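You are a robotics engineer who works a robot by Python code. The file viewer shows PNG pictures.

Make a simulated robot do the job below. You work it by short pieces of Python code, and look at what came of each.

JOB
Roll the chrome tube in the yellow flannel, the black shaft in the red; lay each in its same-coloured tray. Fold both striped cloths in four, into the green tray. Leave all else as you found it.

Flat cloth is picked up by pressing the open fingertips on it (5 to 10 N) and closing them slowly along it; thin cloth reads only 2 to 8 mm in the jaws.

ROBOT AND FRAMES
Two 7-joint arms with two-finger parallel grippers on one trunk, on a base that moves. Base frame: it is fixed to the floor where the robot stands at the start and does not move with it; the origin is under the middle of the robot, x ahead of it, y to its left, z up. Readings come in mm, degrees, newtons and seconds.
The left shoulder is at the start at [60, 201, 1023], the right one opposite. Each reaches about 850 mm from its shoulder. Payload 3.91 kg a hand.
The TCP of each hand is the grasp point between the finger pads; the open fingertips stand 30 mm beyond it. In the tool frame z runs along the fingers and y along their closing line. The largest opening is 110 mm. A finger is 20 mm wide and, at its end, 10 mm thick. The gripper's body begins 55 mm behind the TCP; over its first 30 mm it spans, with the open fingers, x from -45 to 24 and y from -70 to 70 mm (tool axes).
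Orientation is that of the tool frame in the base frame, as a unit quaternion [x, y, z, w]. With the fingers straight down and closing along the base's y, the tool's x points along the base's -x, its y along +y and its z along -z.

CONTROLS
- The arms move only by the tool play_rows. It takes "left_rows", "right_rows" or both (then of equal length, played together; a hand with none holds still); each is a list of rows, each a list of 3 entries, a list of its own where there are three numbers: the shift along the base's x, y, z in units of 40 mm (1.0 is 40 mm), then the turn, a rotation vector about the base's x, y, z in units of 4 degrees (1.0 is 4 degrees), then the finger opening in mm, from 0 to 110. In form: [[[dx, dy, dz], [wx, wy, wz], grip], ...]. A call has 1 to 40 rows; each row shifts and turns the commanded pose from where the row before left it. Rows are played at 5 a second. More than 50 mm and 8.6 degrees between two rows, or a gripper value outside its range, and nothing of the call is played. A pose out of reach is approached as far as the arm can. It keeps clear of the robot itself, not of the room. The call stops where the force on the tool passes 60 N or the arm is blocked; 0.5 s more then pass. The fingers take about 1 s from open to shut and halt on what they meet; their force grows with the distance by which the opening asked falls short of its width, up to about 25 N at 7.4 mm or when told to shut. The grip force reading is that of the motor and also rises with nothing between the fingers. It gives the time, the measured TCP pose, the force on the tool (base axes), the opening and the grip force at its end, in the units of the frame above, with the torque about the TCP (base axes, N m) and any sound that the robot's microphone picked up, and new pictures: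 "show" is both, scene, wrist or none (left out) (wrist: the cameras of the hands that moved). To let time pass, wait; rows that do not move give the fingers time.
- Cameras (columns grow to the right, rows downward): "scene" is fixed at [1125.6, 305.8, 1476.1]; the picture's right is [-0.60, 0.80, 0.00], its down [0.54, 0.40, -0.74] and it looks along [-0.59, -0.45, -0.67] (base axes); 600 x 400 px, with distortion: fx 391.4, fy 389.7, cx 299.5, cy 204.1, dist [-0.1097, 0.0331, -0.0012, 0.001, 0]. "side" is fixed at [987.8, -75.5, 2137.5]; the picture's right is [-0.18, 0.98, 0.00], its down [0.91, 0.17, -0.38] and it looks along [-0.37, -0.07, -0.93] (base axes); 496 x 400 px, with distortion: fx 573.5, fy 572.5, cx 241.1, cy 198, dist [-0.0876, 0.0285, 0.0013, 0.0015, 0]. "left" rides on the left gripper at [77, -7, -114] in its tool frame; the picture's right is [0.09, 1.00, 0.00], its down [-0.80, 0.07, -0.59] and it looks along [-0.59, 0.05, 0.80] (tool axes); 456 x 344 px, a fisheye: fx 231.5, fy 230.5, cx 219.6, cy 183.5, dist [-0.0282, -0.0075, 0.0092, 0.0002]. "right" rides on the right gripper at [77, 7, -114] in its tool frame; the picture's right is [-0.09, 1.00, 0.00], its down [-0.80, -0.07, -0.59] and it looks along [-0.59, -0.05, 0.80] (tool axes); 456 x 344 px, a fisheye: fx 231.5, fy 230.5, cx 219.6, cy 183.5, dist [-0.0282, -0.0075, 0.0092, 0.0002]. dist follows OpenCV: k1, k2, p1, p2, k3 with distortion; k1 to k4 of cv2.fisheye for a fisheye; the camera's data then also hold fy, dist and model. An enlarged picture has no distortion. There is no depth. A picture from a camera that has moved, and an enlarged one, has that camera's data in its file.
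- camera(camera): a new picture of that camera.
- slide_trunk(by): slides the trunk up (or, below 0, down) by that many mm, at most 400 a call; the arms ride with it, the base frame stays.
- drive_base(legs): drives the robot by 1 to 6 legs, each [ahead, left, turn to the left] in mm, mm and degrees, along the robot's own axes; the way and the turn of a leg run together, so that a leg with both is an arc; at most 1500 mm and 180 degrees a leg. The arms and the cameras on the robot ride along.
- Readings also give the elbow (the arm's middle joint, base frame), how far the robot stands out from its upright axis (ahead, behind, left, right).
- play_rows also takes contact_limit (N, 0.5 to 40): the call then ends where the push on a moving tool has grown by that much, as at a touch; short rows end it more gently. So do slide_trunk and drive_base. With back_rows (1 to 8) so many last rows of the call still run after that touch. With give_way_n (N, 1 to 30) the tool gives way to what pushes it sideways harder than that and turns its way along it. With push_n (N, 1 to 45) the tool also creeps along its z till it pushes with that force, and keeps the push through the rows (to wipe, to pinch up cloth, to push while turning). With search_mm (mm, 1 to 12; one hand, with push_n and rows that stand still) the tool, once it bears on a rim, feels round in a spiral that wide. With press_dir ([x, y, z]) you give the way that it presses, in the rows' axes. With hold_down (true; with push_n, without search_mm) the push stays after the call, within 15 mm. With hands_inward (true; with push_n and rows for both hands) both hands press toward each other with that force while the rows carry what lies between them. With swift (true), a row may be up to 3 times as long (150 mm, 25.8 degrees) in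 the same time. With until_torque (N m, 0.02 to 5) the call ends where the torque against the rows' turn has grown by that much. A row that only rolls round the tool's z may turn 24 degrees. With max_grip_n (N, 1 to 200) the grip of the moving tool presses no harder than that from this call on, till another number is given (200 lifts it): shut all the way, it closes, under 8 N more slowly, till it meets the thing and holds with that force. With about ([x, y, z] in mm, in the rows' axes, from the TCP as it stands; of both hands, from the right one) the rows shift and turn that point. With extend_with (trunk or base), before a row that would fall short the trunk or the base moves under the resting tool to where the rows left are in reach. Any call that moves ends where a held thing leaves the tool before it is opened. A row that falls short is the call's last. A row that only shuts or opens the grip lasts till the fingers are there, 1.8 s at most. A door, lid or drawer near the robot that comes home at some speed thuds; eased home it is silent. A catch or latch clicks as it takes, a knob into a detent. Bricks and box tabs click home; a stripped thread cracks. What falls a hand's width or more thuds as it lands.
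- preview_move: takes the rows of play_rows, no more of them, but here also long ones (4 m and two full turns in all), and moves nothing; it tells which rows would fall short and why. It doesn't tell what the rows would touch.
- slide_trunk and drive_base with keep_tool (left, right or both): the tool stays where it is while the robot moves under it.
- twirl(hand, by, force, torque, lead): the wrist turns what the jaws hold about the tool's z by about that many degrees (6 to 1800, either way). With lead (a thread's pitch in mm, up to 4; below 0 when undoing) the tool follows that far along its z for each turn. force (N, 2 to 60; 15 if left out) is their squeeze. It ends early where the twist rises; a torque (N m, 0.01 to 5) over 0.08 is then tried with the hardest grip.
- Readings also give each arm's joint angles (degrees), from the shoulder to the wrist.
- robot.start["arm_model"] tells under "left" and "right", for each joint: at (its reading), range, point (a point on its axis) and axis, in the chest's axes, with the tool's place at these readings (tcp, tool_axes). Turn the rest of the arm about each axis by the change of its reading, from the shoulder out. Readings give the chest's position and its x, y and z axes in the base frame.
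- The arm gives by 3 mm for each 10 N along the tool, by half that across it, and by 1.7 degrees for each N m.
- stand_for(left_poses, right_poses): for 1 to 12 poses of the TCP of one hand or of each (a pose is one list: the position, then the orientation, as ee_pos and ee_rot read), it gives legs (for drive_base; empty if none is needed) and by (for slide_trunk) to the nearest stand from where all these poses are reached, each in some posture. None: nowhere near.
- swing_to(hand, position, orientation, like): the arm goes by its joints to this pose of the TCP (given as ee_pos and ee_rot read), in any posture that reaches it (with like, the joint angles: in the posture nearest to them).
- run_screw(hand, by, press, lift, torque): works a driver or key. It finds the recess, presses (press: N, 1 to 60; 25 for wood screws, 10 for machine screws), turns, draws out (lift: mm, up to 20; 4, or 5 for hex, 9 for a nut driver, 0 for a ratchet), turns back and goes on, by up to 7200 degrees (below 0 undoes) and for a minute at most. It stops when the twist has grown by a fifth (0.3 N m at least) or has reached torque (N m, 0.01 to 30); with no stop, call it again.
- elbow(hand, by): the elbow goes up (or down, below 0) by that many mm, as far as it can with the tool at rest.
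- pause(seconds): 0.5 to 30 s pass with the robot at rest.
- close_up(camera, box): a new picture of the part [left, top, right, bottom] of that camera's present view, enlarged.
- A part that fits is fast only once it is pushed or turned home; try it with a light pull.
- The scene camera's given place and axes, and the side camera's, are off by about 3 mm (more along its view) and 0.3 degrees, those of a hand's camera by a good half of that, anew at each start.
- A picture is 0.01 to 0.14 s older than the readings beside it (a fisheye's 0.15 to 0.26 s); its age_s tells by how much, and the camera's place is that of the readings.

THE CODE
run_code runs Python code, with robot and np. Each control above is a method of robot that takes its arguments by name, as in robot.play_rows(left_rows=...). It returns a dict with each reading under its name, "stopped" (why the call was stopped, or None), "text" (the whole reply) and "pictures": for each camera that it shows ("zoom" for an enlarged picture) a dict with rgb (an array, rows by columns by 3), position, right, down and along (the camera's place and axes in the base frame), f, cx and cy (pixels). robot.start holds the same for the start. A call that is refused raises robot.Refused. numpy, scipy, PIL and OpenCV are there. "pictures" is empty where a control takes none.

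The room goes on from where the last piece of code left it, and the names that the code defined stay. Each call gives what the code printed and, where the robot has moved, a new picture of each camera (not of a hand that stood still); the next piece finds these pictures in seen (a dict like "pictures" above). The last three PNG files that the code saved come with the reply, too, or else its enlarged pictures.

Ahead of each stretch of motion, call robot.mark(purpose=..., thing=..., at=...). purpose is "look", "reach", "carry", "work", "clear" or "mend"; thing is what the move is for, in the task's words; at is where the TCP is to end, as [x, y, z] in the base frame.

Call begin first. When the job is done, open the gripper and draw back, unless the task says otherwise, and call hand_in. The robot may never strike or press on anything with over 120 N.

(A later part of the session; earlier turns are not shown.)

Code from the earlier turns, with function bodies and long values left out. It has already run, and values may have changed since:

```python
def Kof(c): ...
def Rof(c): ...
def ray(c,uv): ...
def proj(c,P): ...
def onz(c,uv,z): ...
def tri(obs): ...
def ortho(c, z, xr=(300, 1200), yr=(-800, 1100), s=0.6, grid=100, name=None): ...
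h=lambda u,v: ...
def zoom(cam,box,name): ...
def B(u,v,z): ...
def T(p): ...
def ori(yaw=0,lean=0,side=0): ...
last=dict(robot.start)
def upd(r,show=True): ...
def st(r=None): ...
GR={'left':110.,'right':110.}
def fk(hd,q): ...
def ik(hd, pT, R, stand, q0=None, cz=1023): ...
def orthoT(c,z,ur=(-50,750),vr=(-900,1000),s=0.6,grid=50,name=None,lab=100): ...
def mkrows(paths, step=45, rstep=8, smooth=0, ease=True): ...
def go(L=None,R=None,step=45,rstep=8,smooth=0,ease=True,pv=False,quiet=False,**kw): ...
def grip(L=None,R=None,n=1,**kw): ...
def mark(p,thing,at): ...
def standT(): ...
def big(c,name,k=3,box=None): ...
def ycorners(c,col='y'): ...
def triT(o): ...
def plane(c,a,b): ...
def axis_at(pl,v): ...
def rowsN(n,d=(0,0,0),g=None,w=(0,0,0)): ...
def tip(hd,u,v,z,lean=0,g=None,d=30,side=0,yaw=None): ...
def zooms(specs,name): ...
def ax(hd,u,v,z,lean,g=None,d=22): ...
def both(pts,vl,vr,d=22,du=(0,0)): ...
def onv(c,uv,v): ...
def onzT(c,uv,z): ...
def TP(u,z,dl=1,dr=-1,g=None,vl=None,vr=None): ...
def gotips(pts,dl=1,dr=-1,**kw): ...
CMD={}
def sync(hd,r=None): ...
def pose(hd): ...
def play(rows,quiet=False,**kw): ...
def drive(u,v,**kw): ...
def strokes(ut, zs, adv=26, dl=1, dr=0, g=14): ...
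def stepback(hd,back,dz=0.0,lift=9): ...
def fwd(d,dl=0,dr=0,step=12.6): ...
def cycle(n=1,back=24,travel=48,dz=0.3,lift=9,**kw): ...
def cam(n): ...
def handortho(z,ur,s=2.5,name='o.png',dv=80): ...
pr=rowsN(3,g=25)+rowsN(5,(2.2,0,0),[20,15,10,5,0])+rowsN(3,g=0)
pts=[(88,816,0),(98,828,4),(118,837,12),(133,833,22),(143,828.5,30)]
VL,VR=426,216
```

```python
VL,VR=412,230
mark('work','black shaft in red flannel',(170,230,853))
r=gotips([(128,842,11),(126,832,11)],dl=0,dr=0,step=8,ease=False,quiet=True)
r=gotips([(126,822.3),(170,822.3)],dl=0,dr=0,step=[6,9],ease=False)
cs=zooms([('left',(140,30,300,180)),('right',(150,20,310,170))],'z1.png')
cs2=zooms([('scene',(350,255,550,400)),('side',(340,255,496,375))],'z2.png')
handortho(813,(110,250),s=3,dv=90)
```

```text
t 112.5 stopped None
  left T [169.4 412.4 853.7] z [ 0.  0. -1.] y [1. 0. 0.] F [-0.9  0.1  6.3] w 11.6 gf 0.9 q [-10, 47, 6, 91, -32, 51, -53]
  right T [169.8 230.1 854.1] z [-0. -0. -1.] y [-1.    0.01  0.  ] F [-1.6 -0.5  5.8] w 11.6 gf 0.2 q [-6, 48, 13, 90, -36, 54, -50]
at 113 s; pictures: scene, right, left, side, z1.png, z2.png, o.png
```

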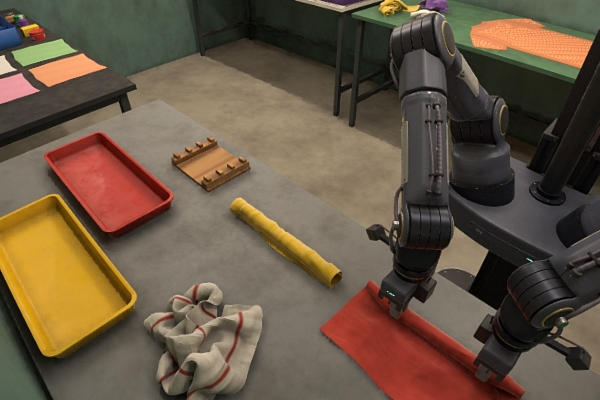

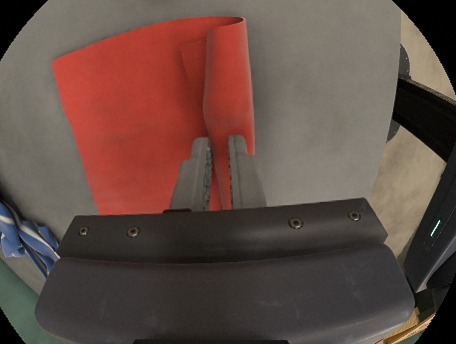

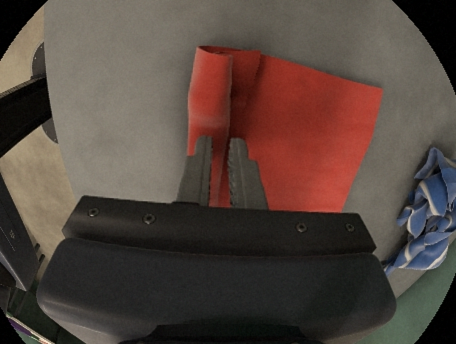

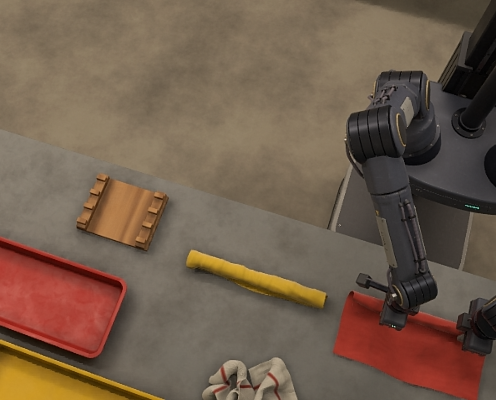

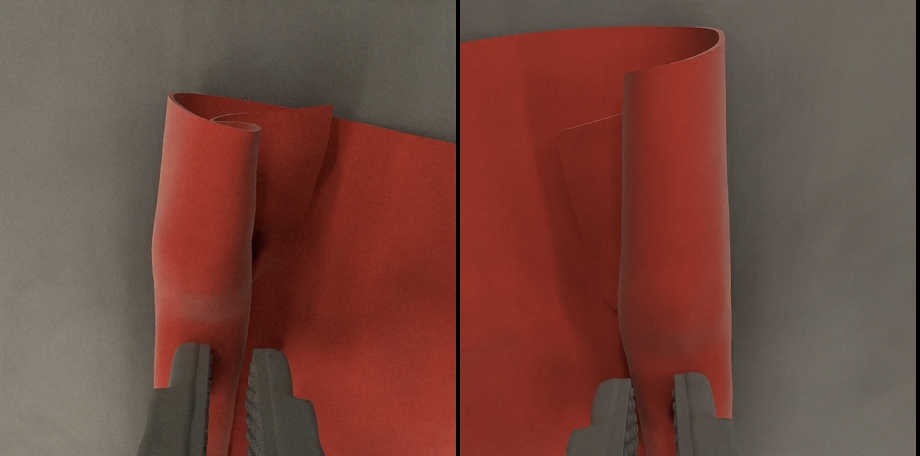

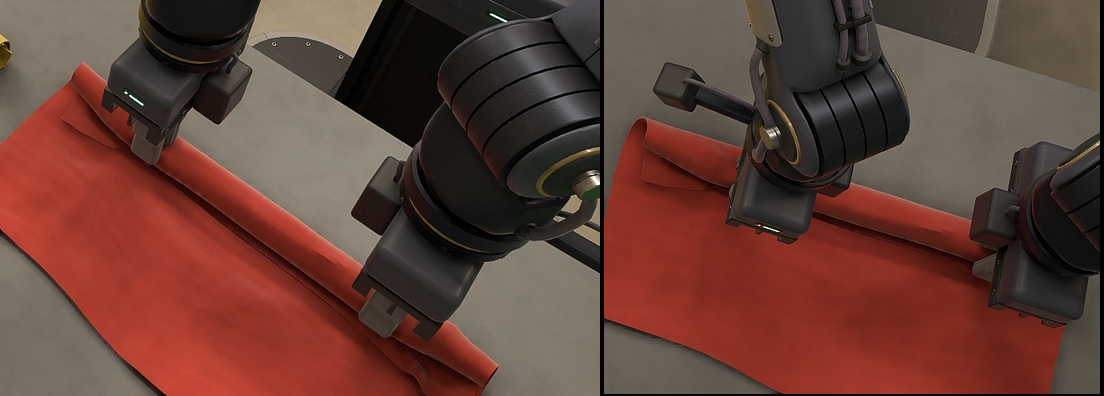

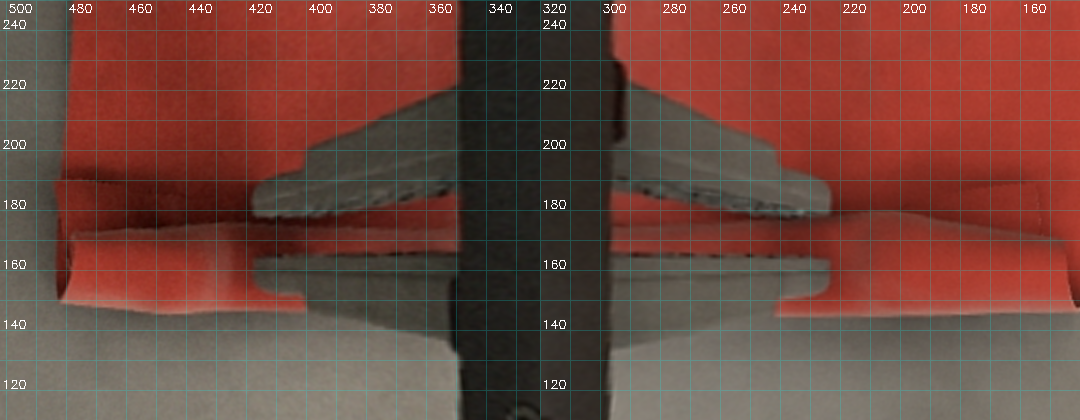

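```python
mark('work','black shaft in red flannel',(212,230,855))
r=cycle(2,back=23,travel=45,dz=0.6)
cs2=zooms([('scene',(340,255,540,400)),('side',(330,265,496,385))],'z2.png')
handortho(813,(150,290),s=3,dv=90)
```

```text
t 117.0 stopped None
  left T [213.9 412.8 854.2] z [ 0.  0. -1.] y [1. 0. 0.] F [-0.4 -0.5  2.7] w 11.2 gf 0.1 q [-9, 52, 7, 80, -31, 57, -57]
  right T [213.5 229.7 854.1] z [-0.01 -0.   -1.  ] y [-1.    0.    0.01] F [0.1 0.  2.2] w 10.5 gf 0.1 q [-6, 53, 13, 80, -35, 59, -55]
at 117 s; pictures: scene, right, left, side, z2.png, o.png
```

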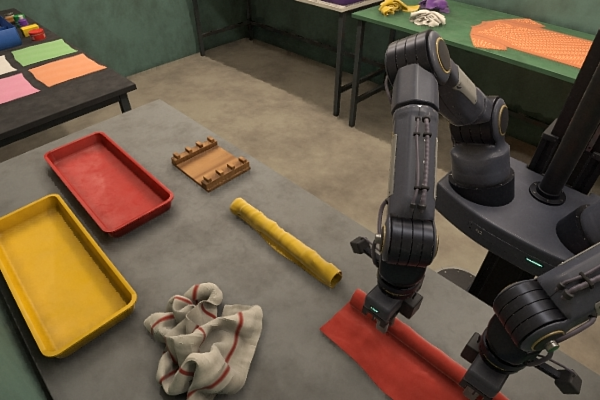

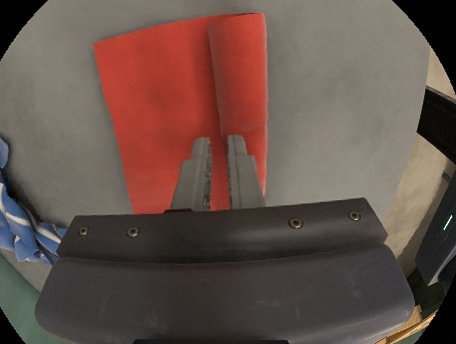

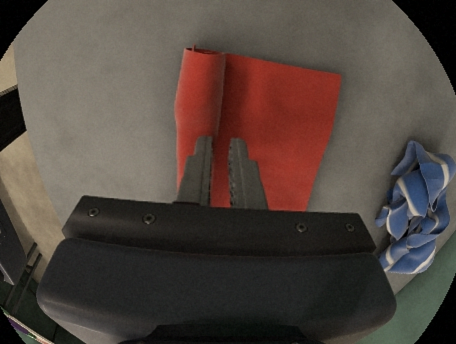

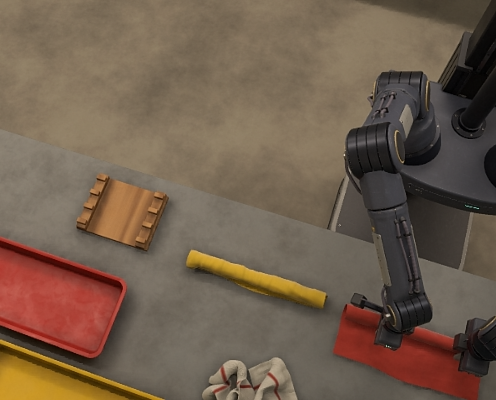

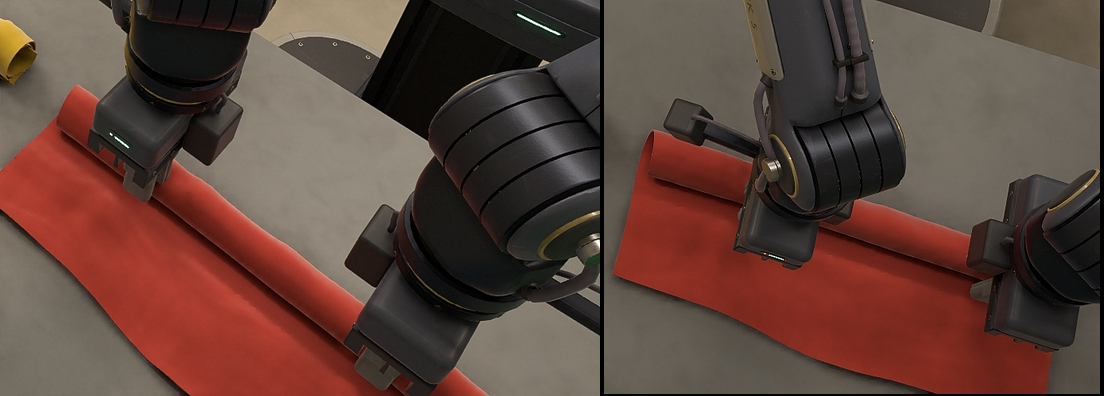

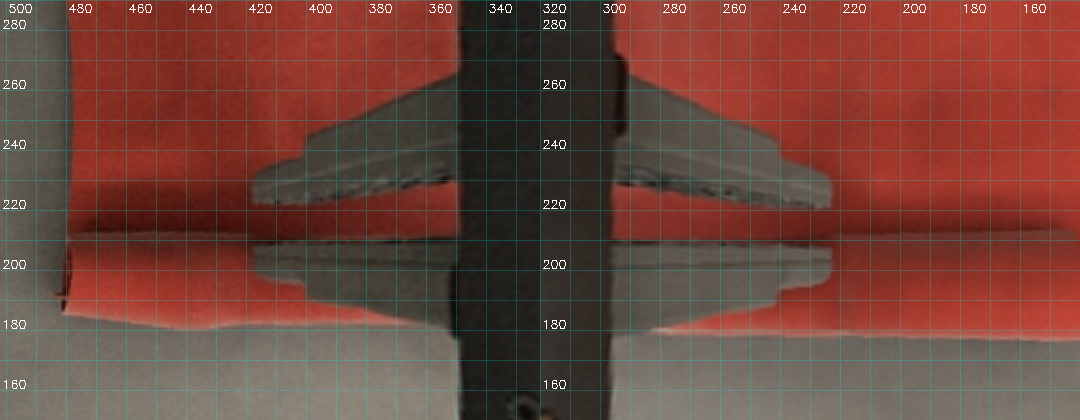

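```python
mark('work','black shaft in red flannel',(247,230,854))
r=cycle(1,back=29,travel=43,dz=-0.8)
r=cycle(1,back=23,travel=43,dz=0.4)
cs2=zooms([('scene',(330,255,530,400)),('side',(330,275,496,395))],'z2.png')
handortho(813,(190,330),s=3,dv=90)
```

```text
t 119.5 stopped None
  left T [228.2 412.5 855.9] z [ 0.  0. -1.] y [1. 0. 0.] F [-0.5 -0.5  8.3] w 11.2 gf 0.3 q [-9, 54, 7, 76, -30, 58, -58]
  right T [227.4 229.7 855.6] z [-0.01 -0.   -1.  ] y [-1.    0.    0.01] F [-0.6 -0.6  6.7] w 10.9 gf 0.1 q [-6, 55, 13, 76, -35, 61, -56]
t 122.4 stopped None
  left T [247.9 412.5 855.1] z [ 0. -0. -1.] y [1.   0.01 0.  ] F [-0.4 -0.8  5.7] w 14.6 gf 0.3 q [-8, 57, 8, 70, -30, 61, -60]
  right T [246.9 230.1 854.9] z [-0. -0. -1.] y [-1.  0.  0.] F [-1.3 -0.3  5.2] w 10.9 gf 0.5 q [-6, 58, 13, 70, -34, 63, -58]
at 122 s; pictures: scene, right, left, side, z2.png, o.png
```

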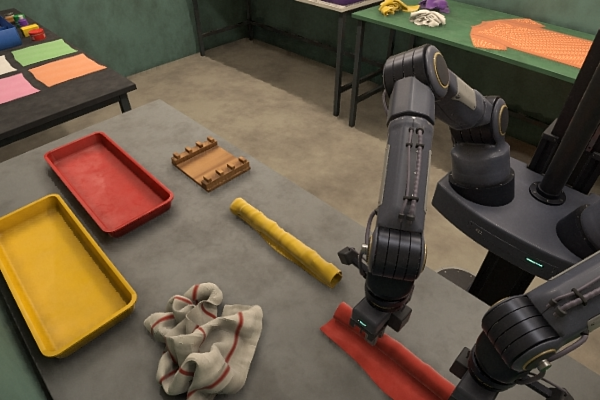

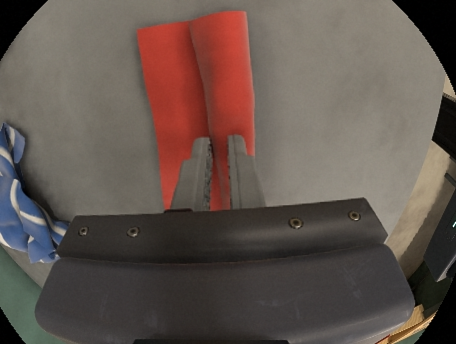

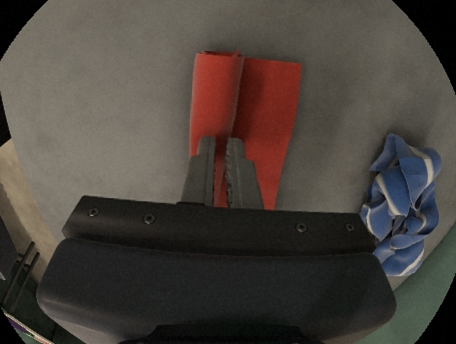

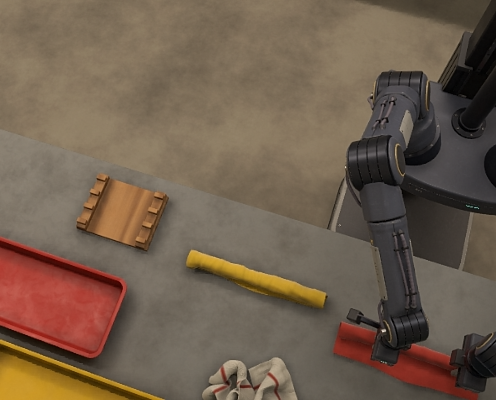

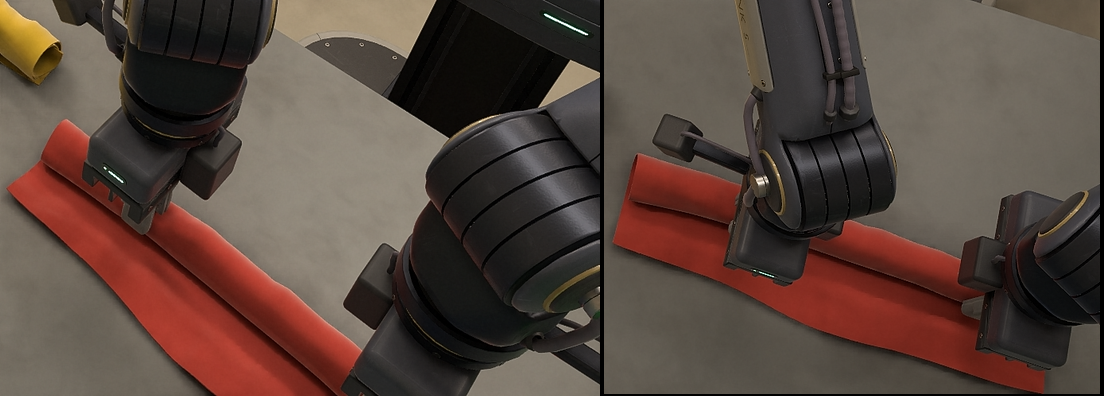

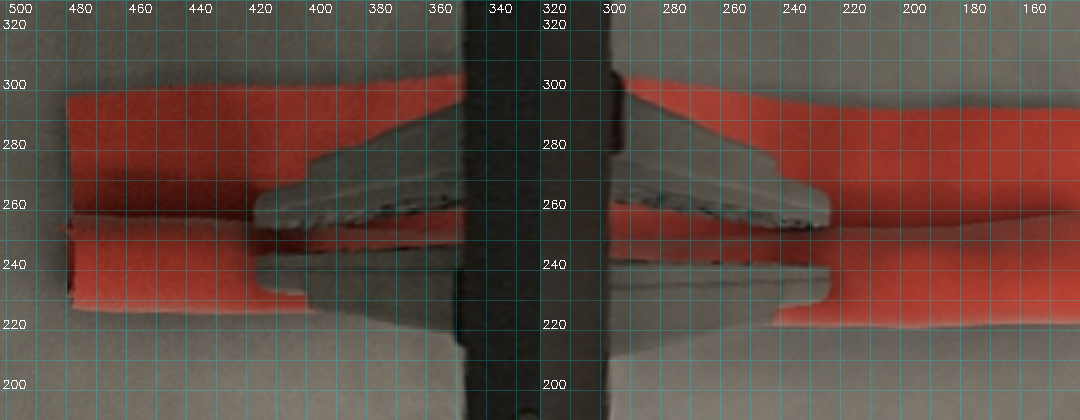

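```python
GR['left']=GR['right']=13
mark('work','black shaft in red flannel',(296,230,855))
r=cycle(1,back=21,travel=46,dz=0.0,quiet=True)
r=cycle(1,back=23,travel=46,dz=0.3)
cs2=zooms([('scene',(310,265,510,400)),('side',(320,280,496,400))],'z2.png')
handortho(813,(220,360),s=3,dv=90)
```

```text
t 127.7 stopped None
  left T [296.2 412.6 855.7] z [ 0. -0. -1.] y [1. 0. 0.] F [-0.8  0.1  5.9] w 12.6 gf 0.3 q [-8, 64, 8, 54, -29, 68, -65]
  right T [295.7 229.8 856.1] z [-0.01 -0.   -1.  ] y [-1.    0.    0.01] F [-0.7 -0.6  6.4] w 12.6 gf 0.6 q [-6, 65, 14, 54, -35, 70, -64]
at 128 s; pictures: scene, right, left, side, z2.png, o.png
```

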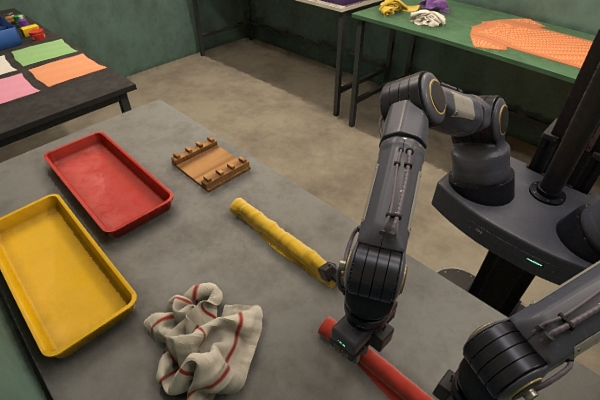

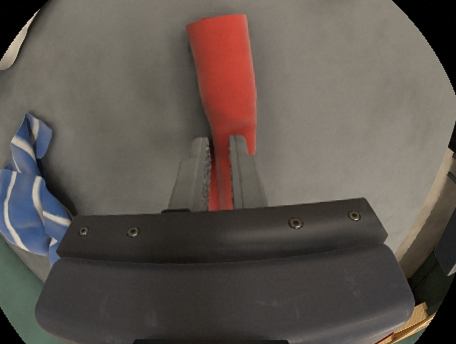

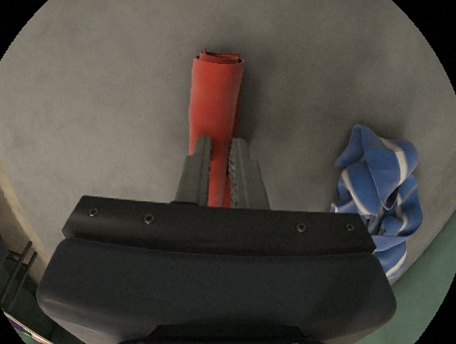

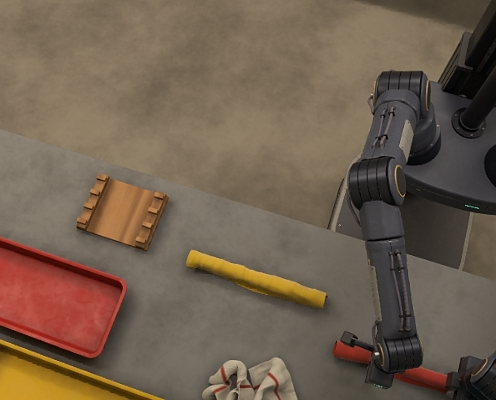

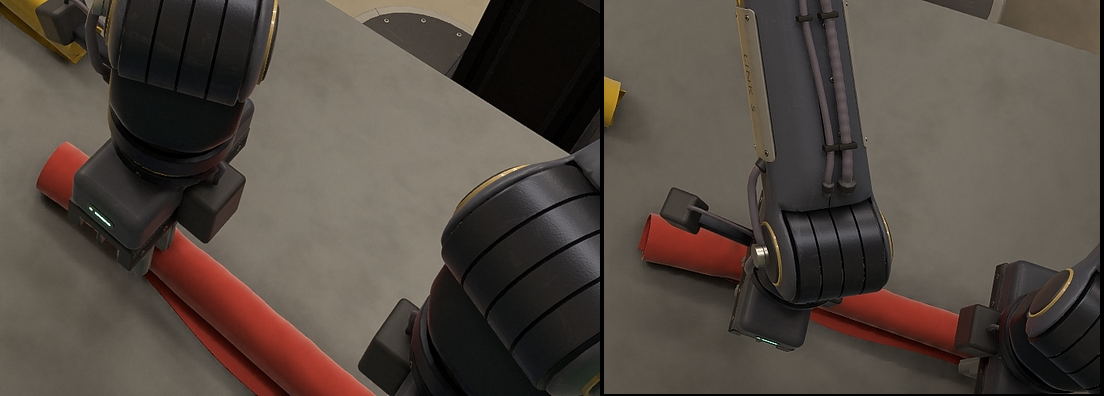

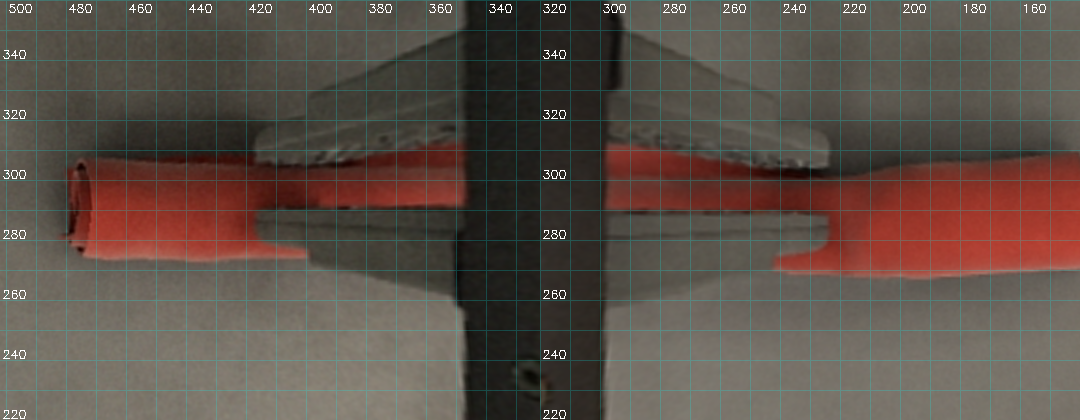

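```python
bl=zoom('left',(320,110,440,290),'z1.png')
br=zoom('right',(0,100,100,280),'z2.png')
BL0,BR0=cam('left'),cam('right')
_=orthoT(BL0,815,ur=(300,760),vr=(200,700),s=1.6,grid=20,lab=100,name='o.png')
```

```text
at 128 s; pictures: z1.png, z2.png, o.png
```

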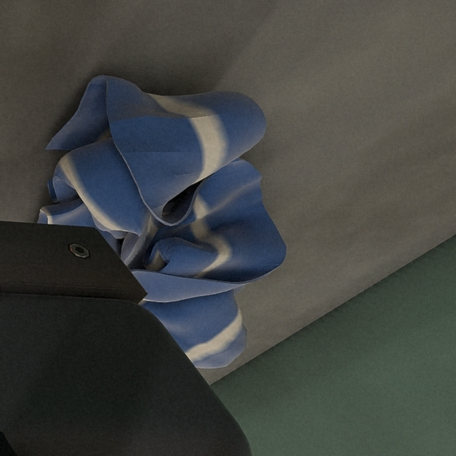

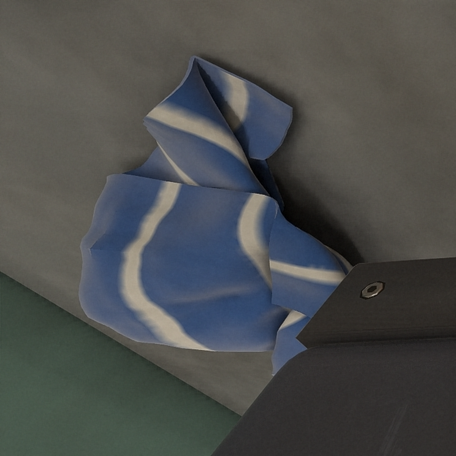

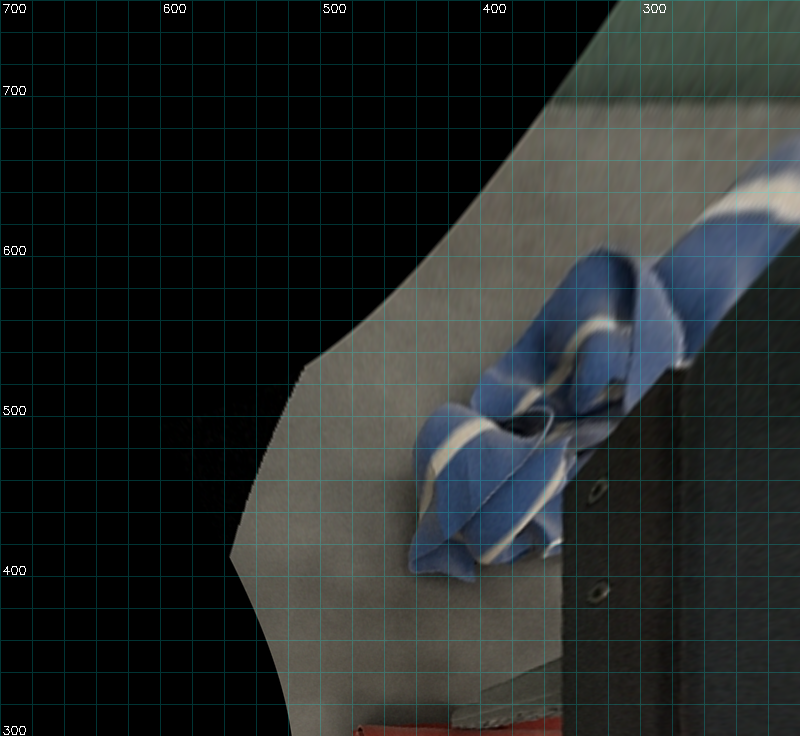

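```python
_=orthoT(cam('scene'),838,ur=(0,760),vr=(-900,200),s=1.0,grid=50,lab=100,name='o.png')
for S in [(-190,-520)]:
    for hd,a in [('left',ax('left',580,-385,818,-20)),('left',ax('left',615,-385,870,-30)),('right',ax('right',375,-585,816,0)),('right',ax('right',415,-585,870,0))]:
        print(hd,a[0].round(),ik(hd,a[0],a[1],S))
print(last['chest position'],last['trunk travel left (down, up)'],last['stands out'])
```

```text
left [ 572. -385.  839.] (array([ -5.,  81.,   7.,  23., -32.,  61., -77.]), 0.0)
left [ 604. -385.  889.] (array([ -6.,  78.,   6.,  22., -33.,  54., -76.]), 0.0)
right [ 375. -585.  838.] (array([ -7.,  59.,  13.,  72., -36.,  60., -54.]), 0.0)
right [ 415. -585.  892.] (array([ -9.,  61.,  15.,  58., -34.,  72., -60.]), 0.0)
[195.8, 364.2, 1024.2] [-467.0, 123.0] [690.0, 290.0, 290.0, 300.0]
at 128 s; pictures: o.png
```

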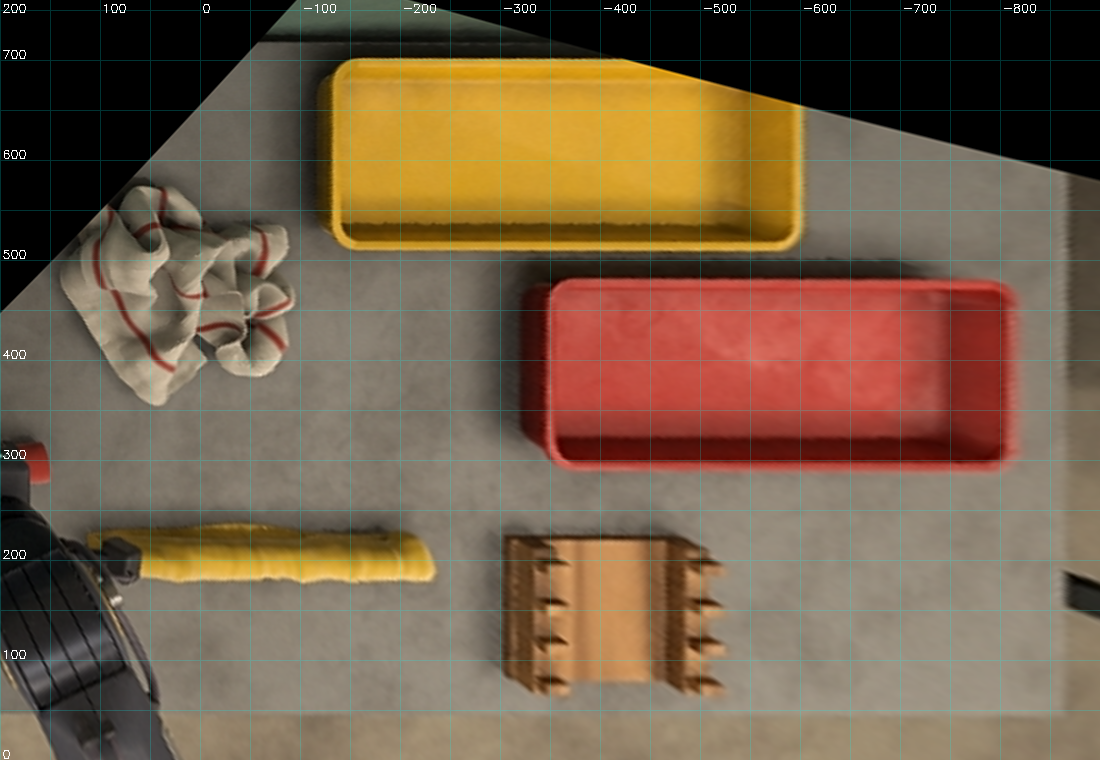

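```python
mark('reach','black shaft in red flannel',(286,322,836))
pl=T(CMD['left'][0]);pr=T(CMD['right'][0])
r=go(L=[(pl+[0,0,4],),(pl+[0,0,20],)],R=[(pr+[0,0,4],),(pr+[0,0,20],None,20)],step=[2,16],ease=False,quiet=True)
r=go(L=[((240,520,920),None,35),((150,640,965),None,50)],R=[((290,265,880),None,40),((286.5,322,872),ori(90),50)],smooth=1)
_=orthoT(cam('right'),814,ur=(220,360),vr=(130,400),s=3,grid=10,lab=20,name='o.png')
```

```text
t 131.9 stopped None
  left T [150.  640.9 964.8] z [-0.  0. -1.] y [ 1.  0. -0.] F [0.1 0.3 0.7] w 50.7 gf 0.0 q [14, 25, 8, 90, -26, 65, -86]
  right T [285.9 322.1 872.3] z [-0. -0. -1.] y [-1.  0.  0.] F [-0.3 -0.1  0.2] w 48.6 gf 0.1 q [-15, 70, 14, 47, -33, 75, -57]
at 132 s; pictures: scene, right, left, side, o.png
```

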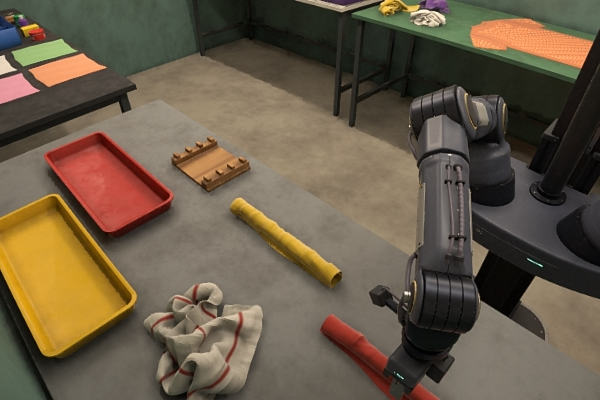

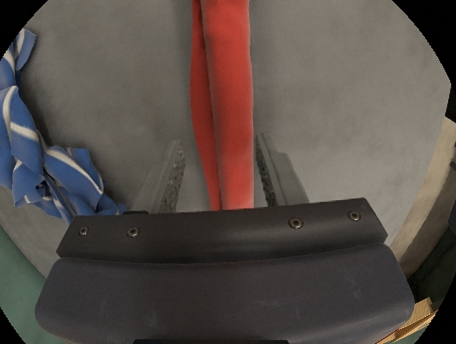

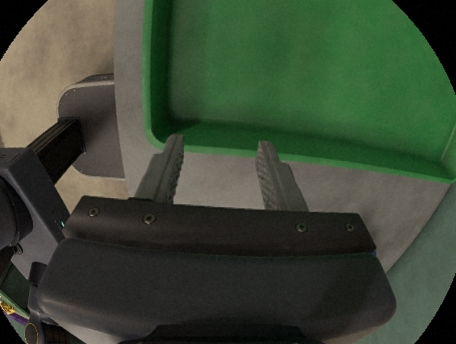

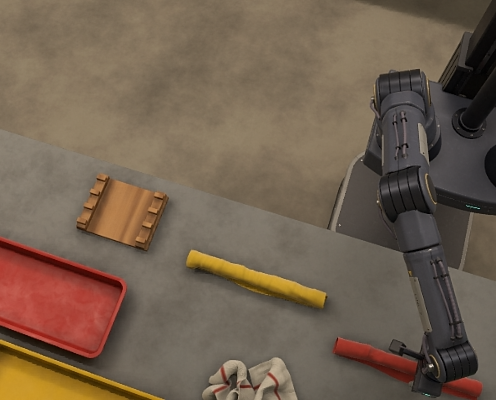

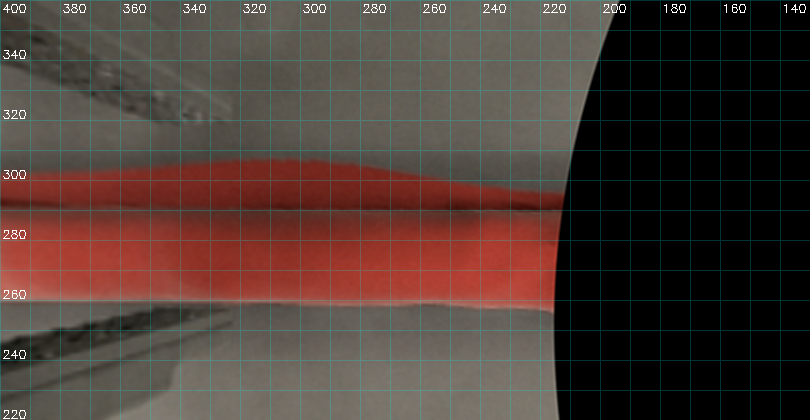

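```python
mark('work','black shaft in red flannel',(314,322,854))
r=go(R=[tip('right',266,322,838,0,14),tip('right',263,322,823.6,0,14)],step=[7,7.5],ease=False,quiet=True)
r=go(R=[tip('right',314,322,823.8,0)],step=10,ease=False)
mark('reach','black shaft in red flannel',(297,322,835))
r=go(R=[tip('right',313,322,828,0,14),tip('right',306,322,835,0,34),tip('right',296,322,836,0,48)],step=[2.2,5,5],ease=False)
_=orthoT(cam('right'),814,ur=(240,360),vr=(180,400),s=3,grid=10,lab=20,name='o.png')
```

```text
t 135.3 stopped None
  left T [149.9 641.  964.7] z [-0.  0. -1.] y [ 1.  0. -0.] F [0.1 0.2 0.6] w 50.7 gf 0.0 q [14, 25, 8, 90, -26, 65, -86]
  right T [314.4 321.7 857.8] z [-0. -0. -1.] y [-1.    0.01  0.  ] F [-1.2 -1.   8.7] w 15.3 gf 0.9 q [-15, 77, 14, 34, -33, 79, -61]
t 137.0 stopped None
  left T [150.1 641.  964.8] z [-0.  0. -1.] y [ 1.  0. -0.] F [-0.   0.2  0.6] w 50.7 gf 0.0 q [14, 25, 8, 90, -26, 65, -86]
  right T [295.5 322.1 865.7] z [-0. -0. -1.] y [-1.    0.01  0.  ] F [-0.3 -0.4  0.2] w 48.3 gf 0.0 q [-15, 72, 14, 43, -33, 76, -58]
at 137 s; pictures: scene, right, side, o.png
```

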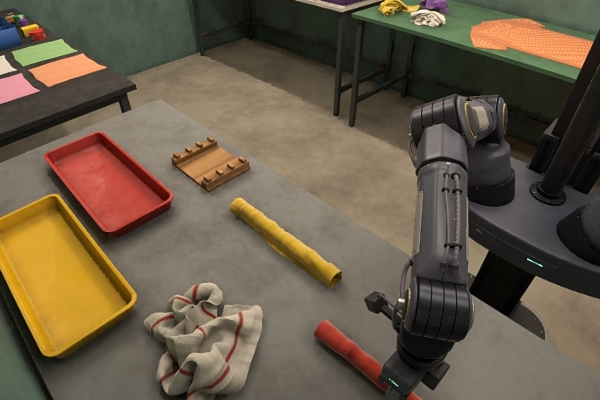

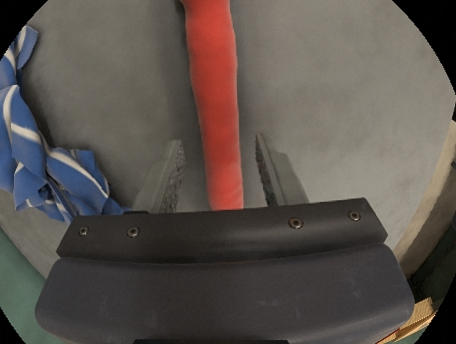

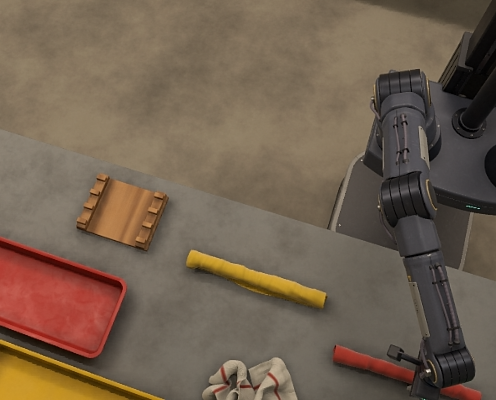

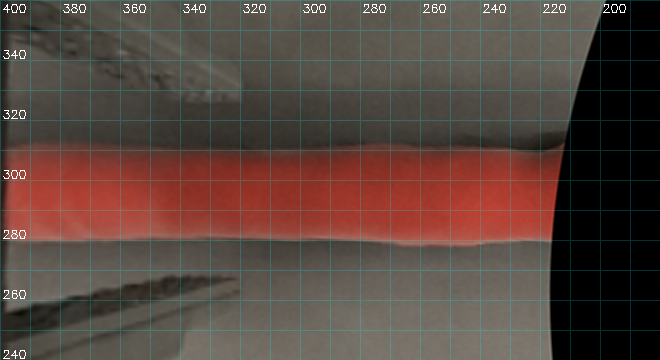

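```python
r=go(R=[tip('right',295.5,322,804,0,44)],step=16,quiet=True)
r=grip(R=0)
mark('carry','black shaft in red flannel',(375,-582,838))
r=go(R=[tip('right',293,322,840,0),tip('right',240,290,925,0)],smooth=1)
cs2=zooms([('scene',(300,230,500,380)),('right',(140,0,300,210))],'z2.png')
```

```text
t 139.4 stopped None
  left T [149.9 640.9 964.8] z [-0.  0. -1.] y [ 1.  0. -0.] F [0.1 0.2 0.6] w 50.7 gf 0.1 q [14, 25, 8, 90, -26, 65, -86]
  right T [294.7 322.5 833.8] z [-0.01  0.   -1.  ] y [-1.    0.01  0.01] F [-1.9 -0.2  0.3] w 25.2 gf 25.0 q [-14, 75, 13, 44, -33, 72, -58]
t 140.9 stopped None
  left T [150.2 640.7 964.8] z [-0.  0. -1.] y [ 1.  0. -0.] F [-0.3  0.4  0.4] w 50.7 gf 0.0 q [14, 24, 8, 90, -26, 65, -86]
  right T [239.3 290.3 954.7] z [-0.01 -0.   -1.  ] y [-1.    0.01  0.01] F [-0.1  0.4 -6.9] w 25.2 gf 24.7 q [-14, 54, 16, 62, -32, 77, -54]
at 141 s; pictures: scene, right, side, z2.png
```

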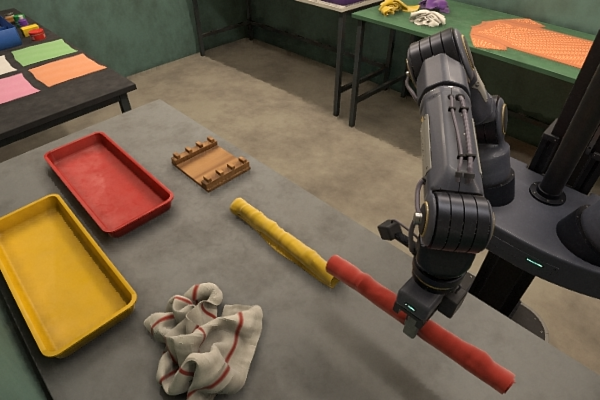

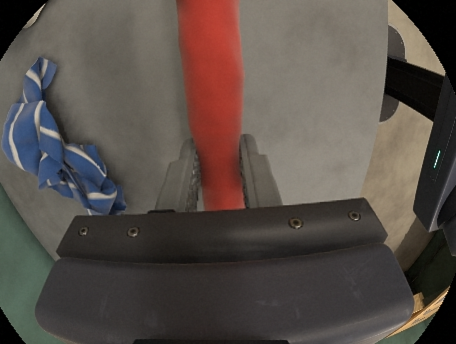

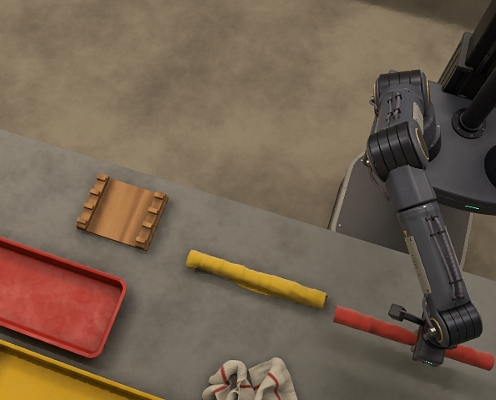

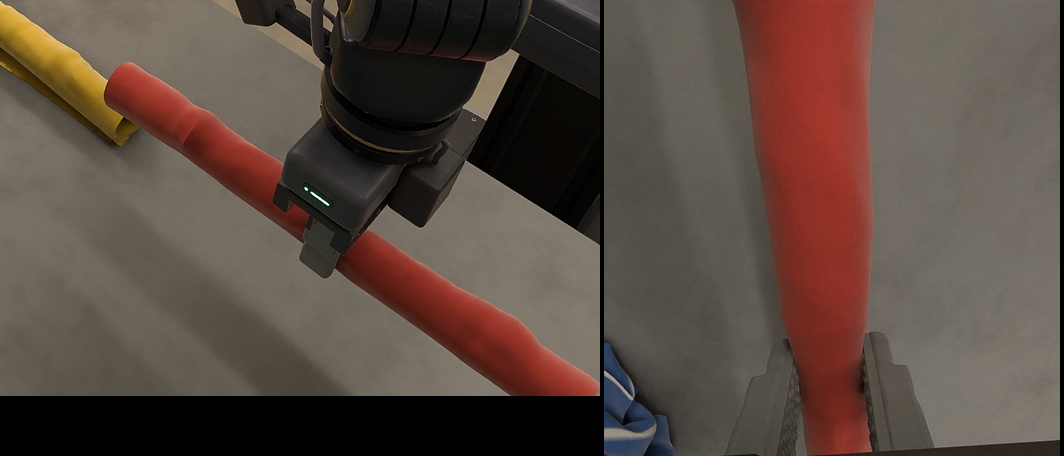

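```python
br2=zoom('right',(0,45,140,230),'z1.png'); BR1=cam('right'); GL1=cam('left')
r=drive(-200,-510)
mark('reach','chrome tube in yellow flannel',(190,-72,875))
r=go(L=[((190,-72,880),ori(-90),52)])
_=orthoT(cam('left'),816,ur=(120,260),vr=(-180,120),s=3,grid=10,lab=20,name='o.png')
```

```text
t 168.0 stopped None
  left T [ 283.9 -186.5  965.2] z [-0.  0. -1.] y [ 1.    0.01 -0.  ] F [-0.2  0.1  0.4] w 50.7 gf 0.0 q [14, 24, 8, 90, -26, 65, -86]
  right T [ 377.  -536.   954.7] z [-0.01 -0.   -1.  ] y [-1.   -0.01  0.01] F [ 0.  -0.2 -6.8] w 25.2 gf 24.5 q [-14, 54, 16, 62, -32, 77, -54]
(array([-195.4, -512.1]), -7.2)
t 169.5 stopped None
  left T [189.7 -72.  879.9] z [-0. -0. -1.] y [ 1.  0. -0.] F [-0.1 -0.2  0.6] w 50.7 gf 0.0 q [33, 21, 2, 103, -25, 48, -105]
  right T [ 377.2 -535.7  954.6] z [-0.01 -0.   -1.  ] y [-1.   -0.01  0.01] F [-0.2 -0.1 -6.9] w 25.2 gf 25.0 q [-14, 54, 16, 62, -32, 77, -54]
at 170 s; pictures: scene, right, left, side, z1.png, o.png
```

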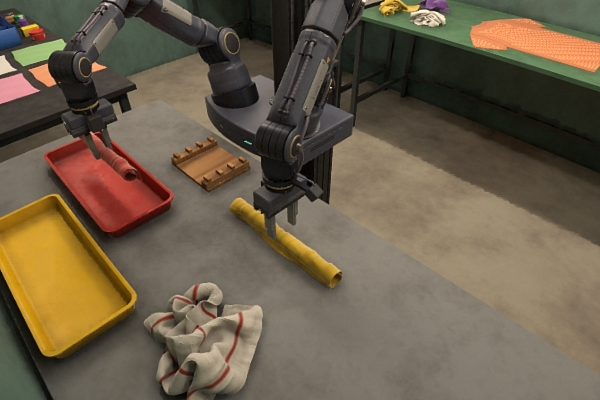

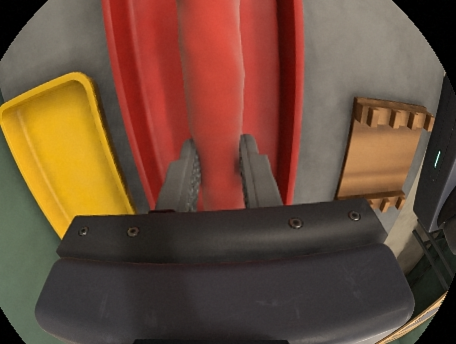

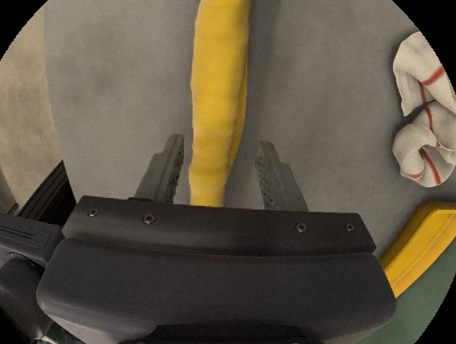

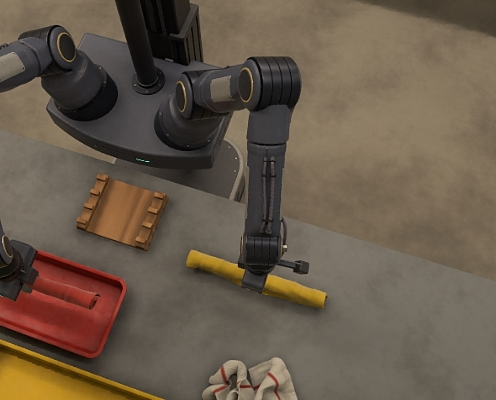

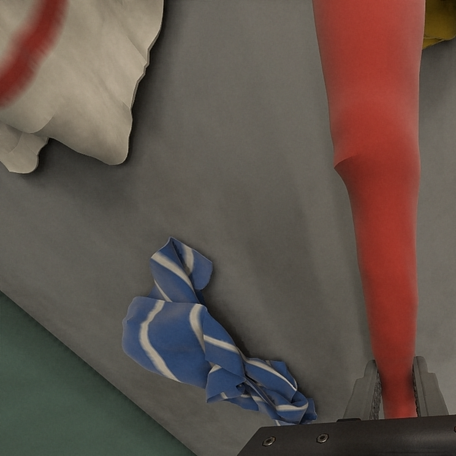

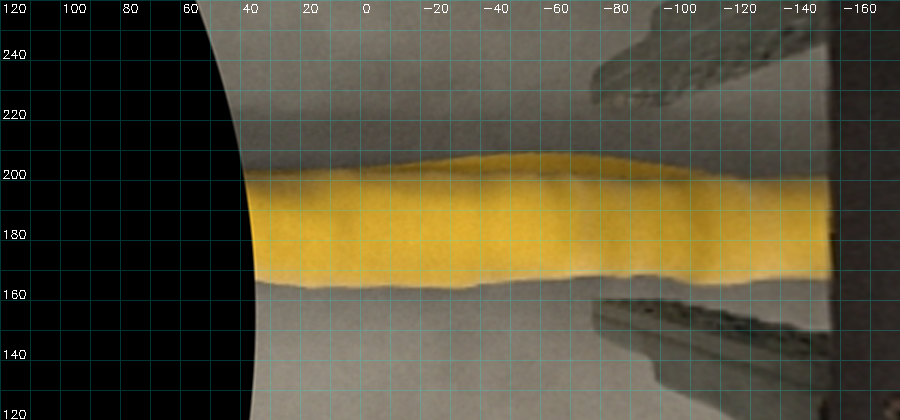

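```python
mark('work','chrome tube in yellow flannel',(224,-72,858))
r=go(L=[tip('left',175,-72,841,0,15),tip('left',172.5,-72,828,0,15)],step=[6,7],ease=False,quiet=True)
r=go(L=[tip('left',223,-72,828.3,0)],step=10,ease=False)
mark('reach','chrome tube in yellow flannel',(205,-72,836))
r=go(L=[tip('left',222,-72,833,0,15),tip('left',215,-72,840,0,36),tip('left',205,-72,841,0,52)],step=[2.4,5,5],ease=False)
_=orthoT(cam('left'),816,ur=(150,270),vr=(-150,70),s=3,grid=10,lab=20,name='o.png')
```

```text
t 172.5 stopped None
  left T [222.8 -71.6 859.6] z [-0. -0. -1.] y [ 1.    0.01 -0.  ] F [ 0.7 -0.6  4.8] w 15.6 gf 0.0 q [32, 28, 2, 97, -25, 48, -103]
  right T [ 377.3 -535.9  954.5] z [-0.01 -0.   -1.  ] y [-1.   -0.01  0.01] F [ 0.  -0.2 -6.8] w 25.2 gf 25.5 q [-14, 54, 16, 62, -32, 77, -54]
t 174.0 stopped None
  left T [204.7 -71.3 871. ] z [-0.  0. -1.] y [ 1.    0.01 -0.  ] F [-0.2  0.3  0.6] w 51.7 gf 0.0 q [32, 24, 2, 100, -25, 48, -104]
  right T [ 377.1 -535.7  954.7] z [-0.01 -0.   -1.  ] y [-1.   -0.01  0.01] F [ 0.  -0.3 -6.7] w 25.2 gf 25.3 q [-14, 54, 16, 62, -32, 77, -54]
at 174 s; pictures: scene, left, side, o.png
```

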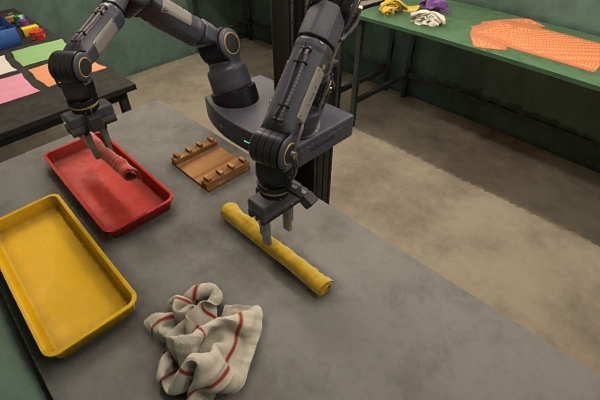

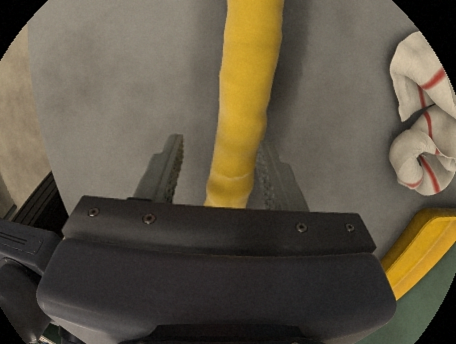

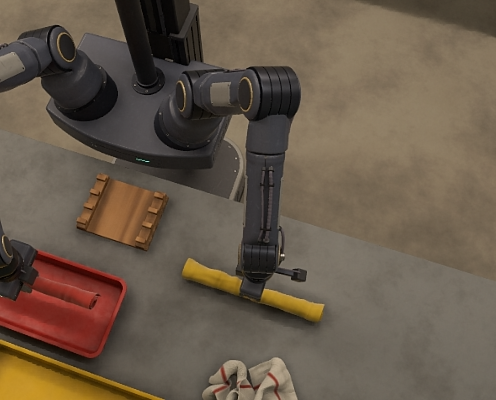

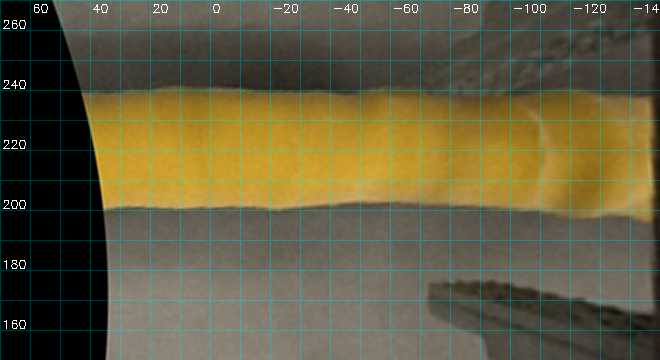

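```python
st()
cs2=zooms([('scene',(270,240,360,310)),('side',(170,235,340,340))],'z2.png')
_=orthoT(cam('left'),816,ur=(150,270),vr=(-150,70),s=3,grid=10,lab=20,name='o.png')
```

```text
t 174.0 stopped None
  left T [204.7 -71.3 871. ] z [-0.  0. -1.] y [ 1.    0.01 -0.  ] F [-0.2  0.3  0.6] w 51.7 gf 0.0 q [32, 24, 2, 100, -25, 48, -104]
  right T [ 377.1 -535.7  954.7] z [-0.01 -0.   -1.  ] y [-1.   -0.01  0.01] F [ 0.  -0.3 -6.7] w 25.2 gf 25.3 q [-14, 54, 16, 62, -32, 77, -54]
at 174 s; pictures: z2.png, o.png
```

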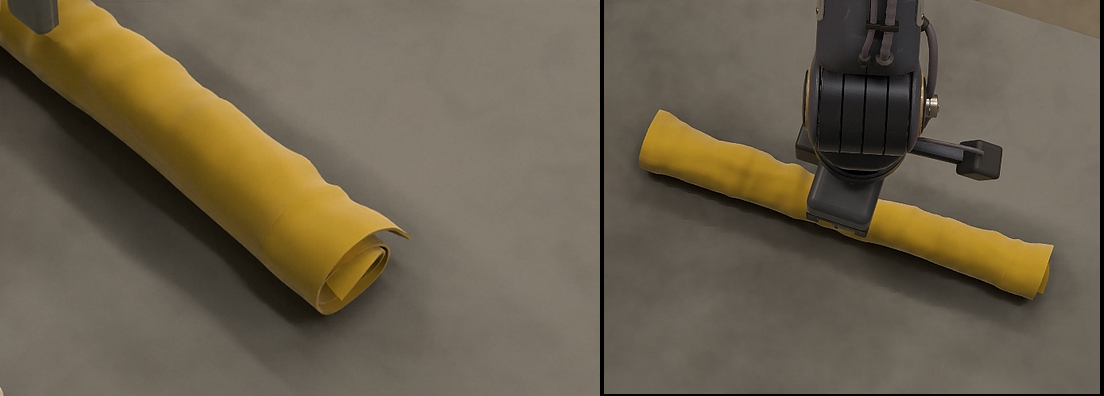

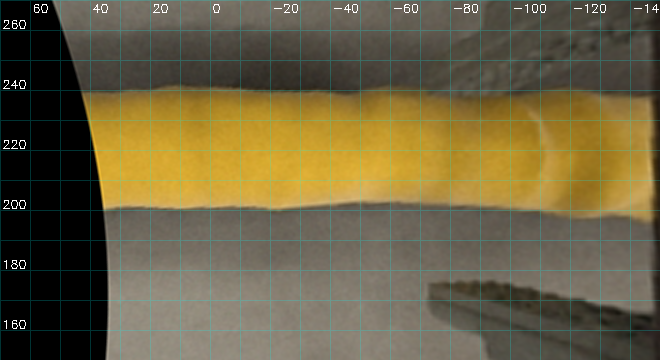

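```python
mark('reach','chrome tube in yellow flannel',(224,-72,838))
r=go(L=[ax('left',219,-72,846,6,54),ax('left',220,-72,816,8,50)],step=15,quiet=True)
r=grip(L=0)
```

```text
t 176.6 stopped None
  left T [222.6 -71.3 837.2] z [-0.14 -0.   -0.99] y [ 0.99 -0.   -0.14] F [0.3 0.  1. ] w 29.2 gf 25.4 q [30, 34, 1, 92, -27, 55, -102]
  right T [ 377.2 -535.8  954.6] z [-0.01 -0.   -1.  ] y [-1.   -0.01  0.01] F [-0.3 -0.  -6.7] w 25.2 gf 25.0 q [-14, 54, 16, 62, -32, 77, -54]
at 177 s; pictures: scene, left, side
```

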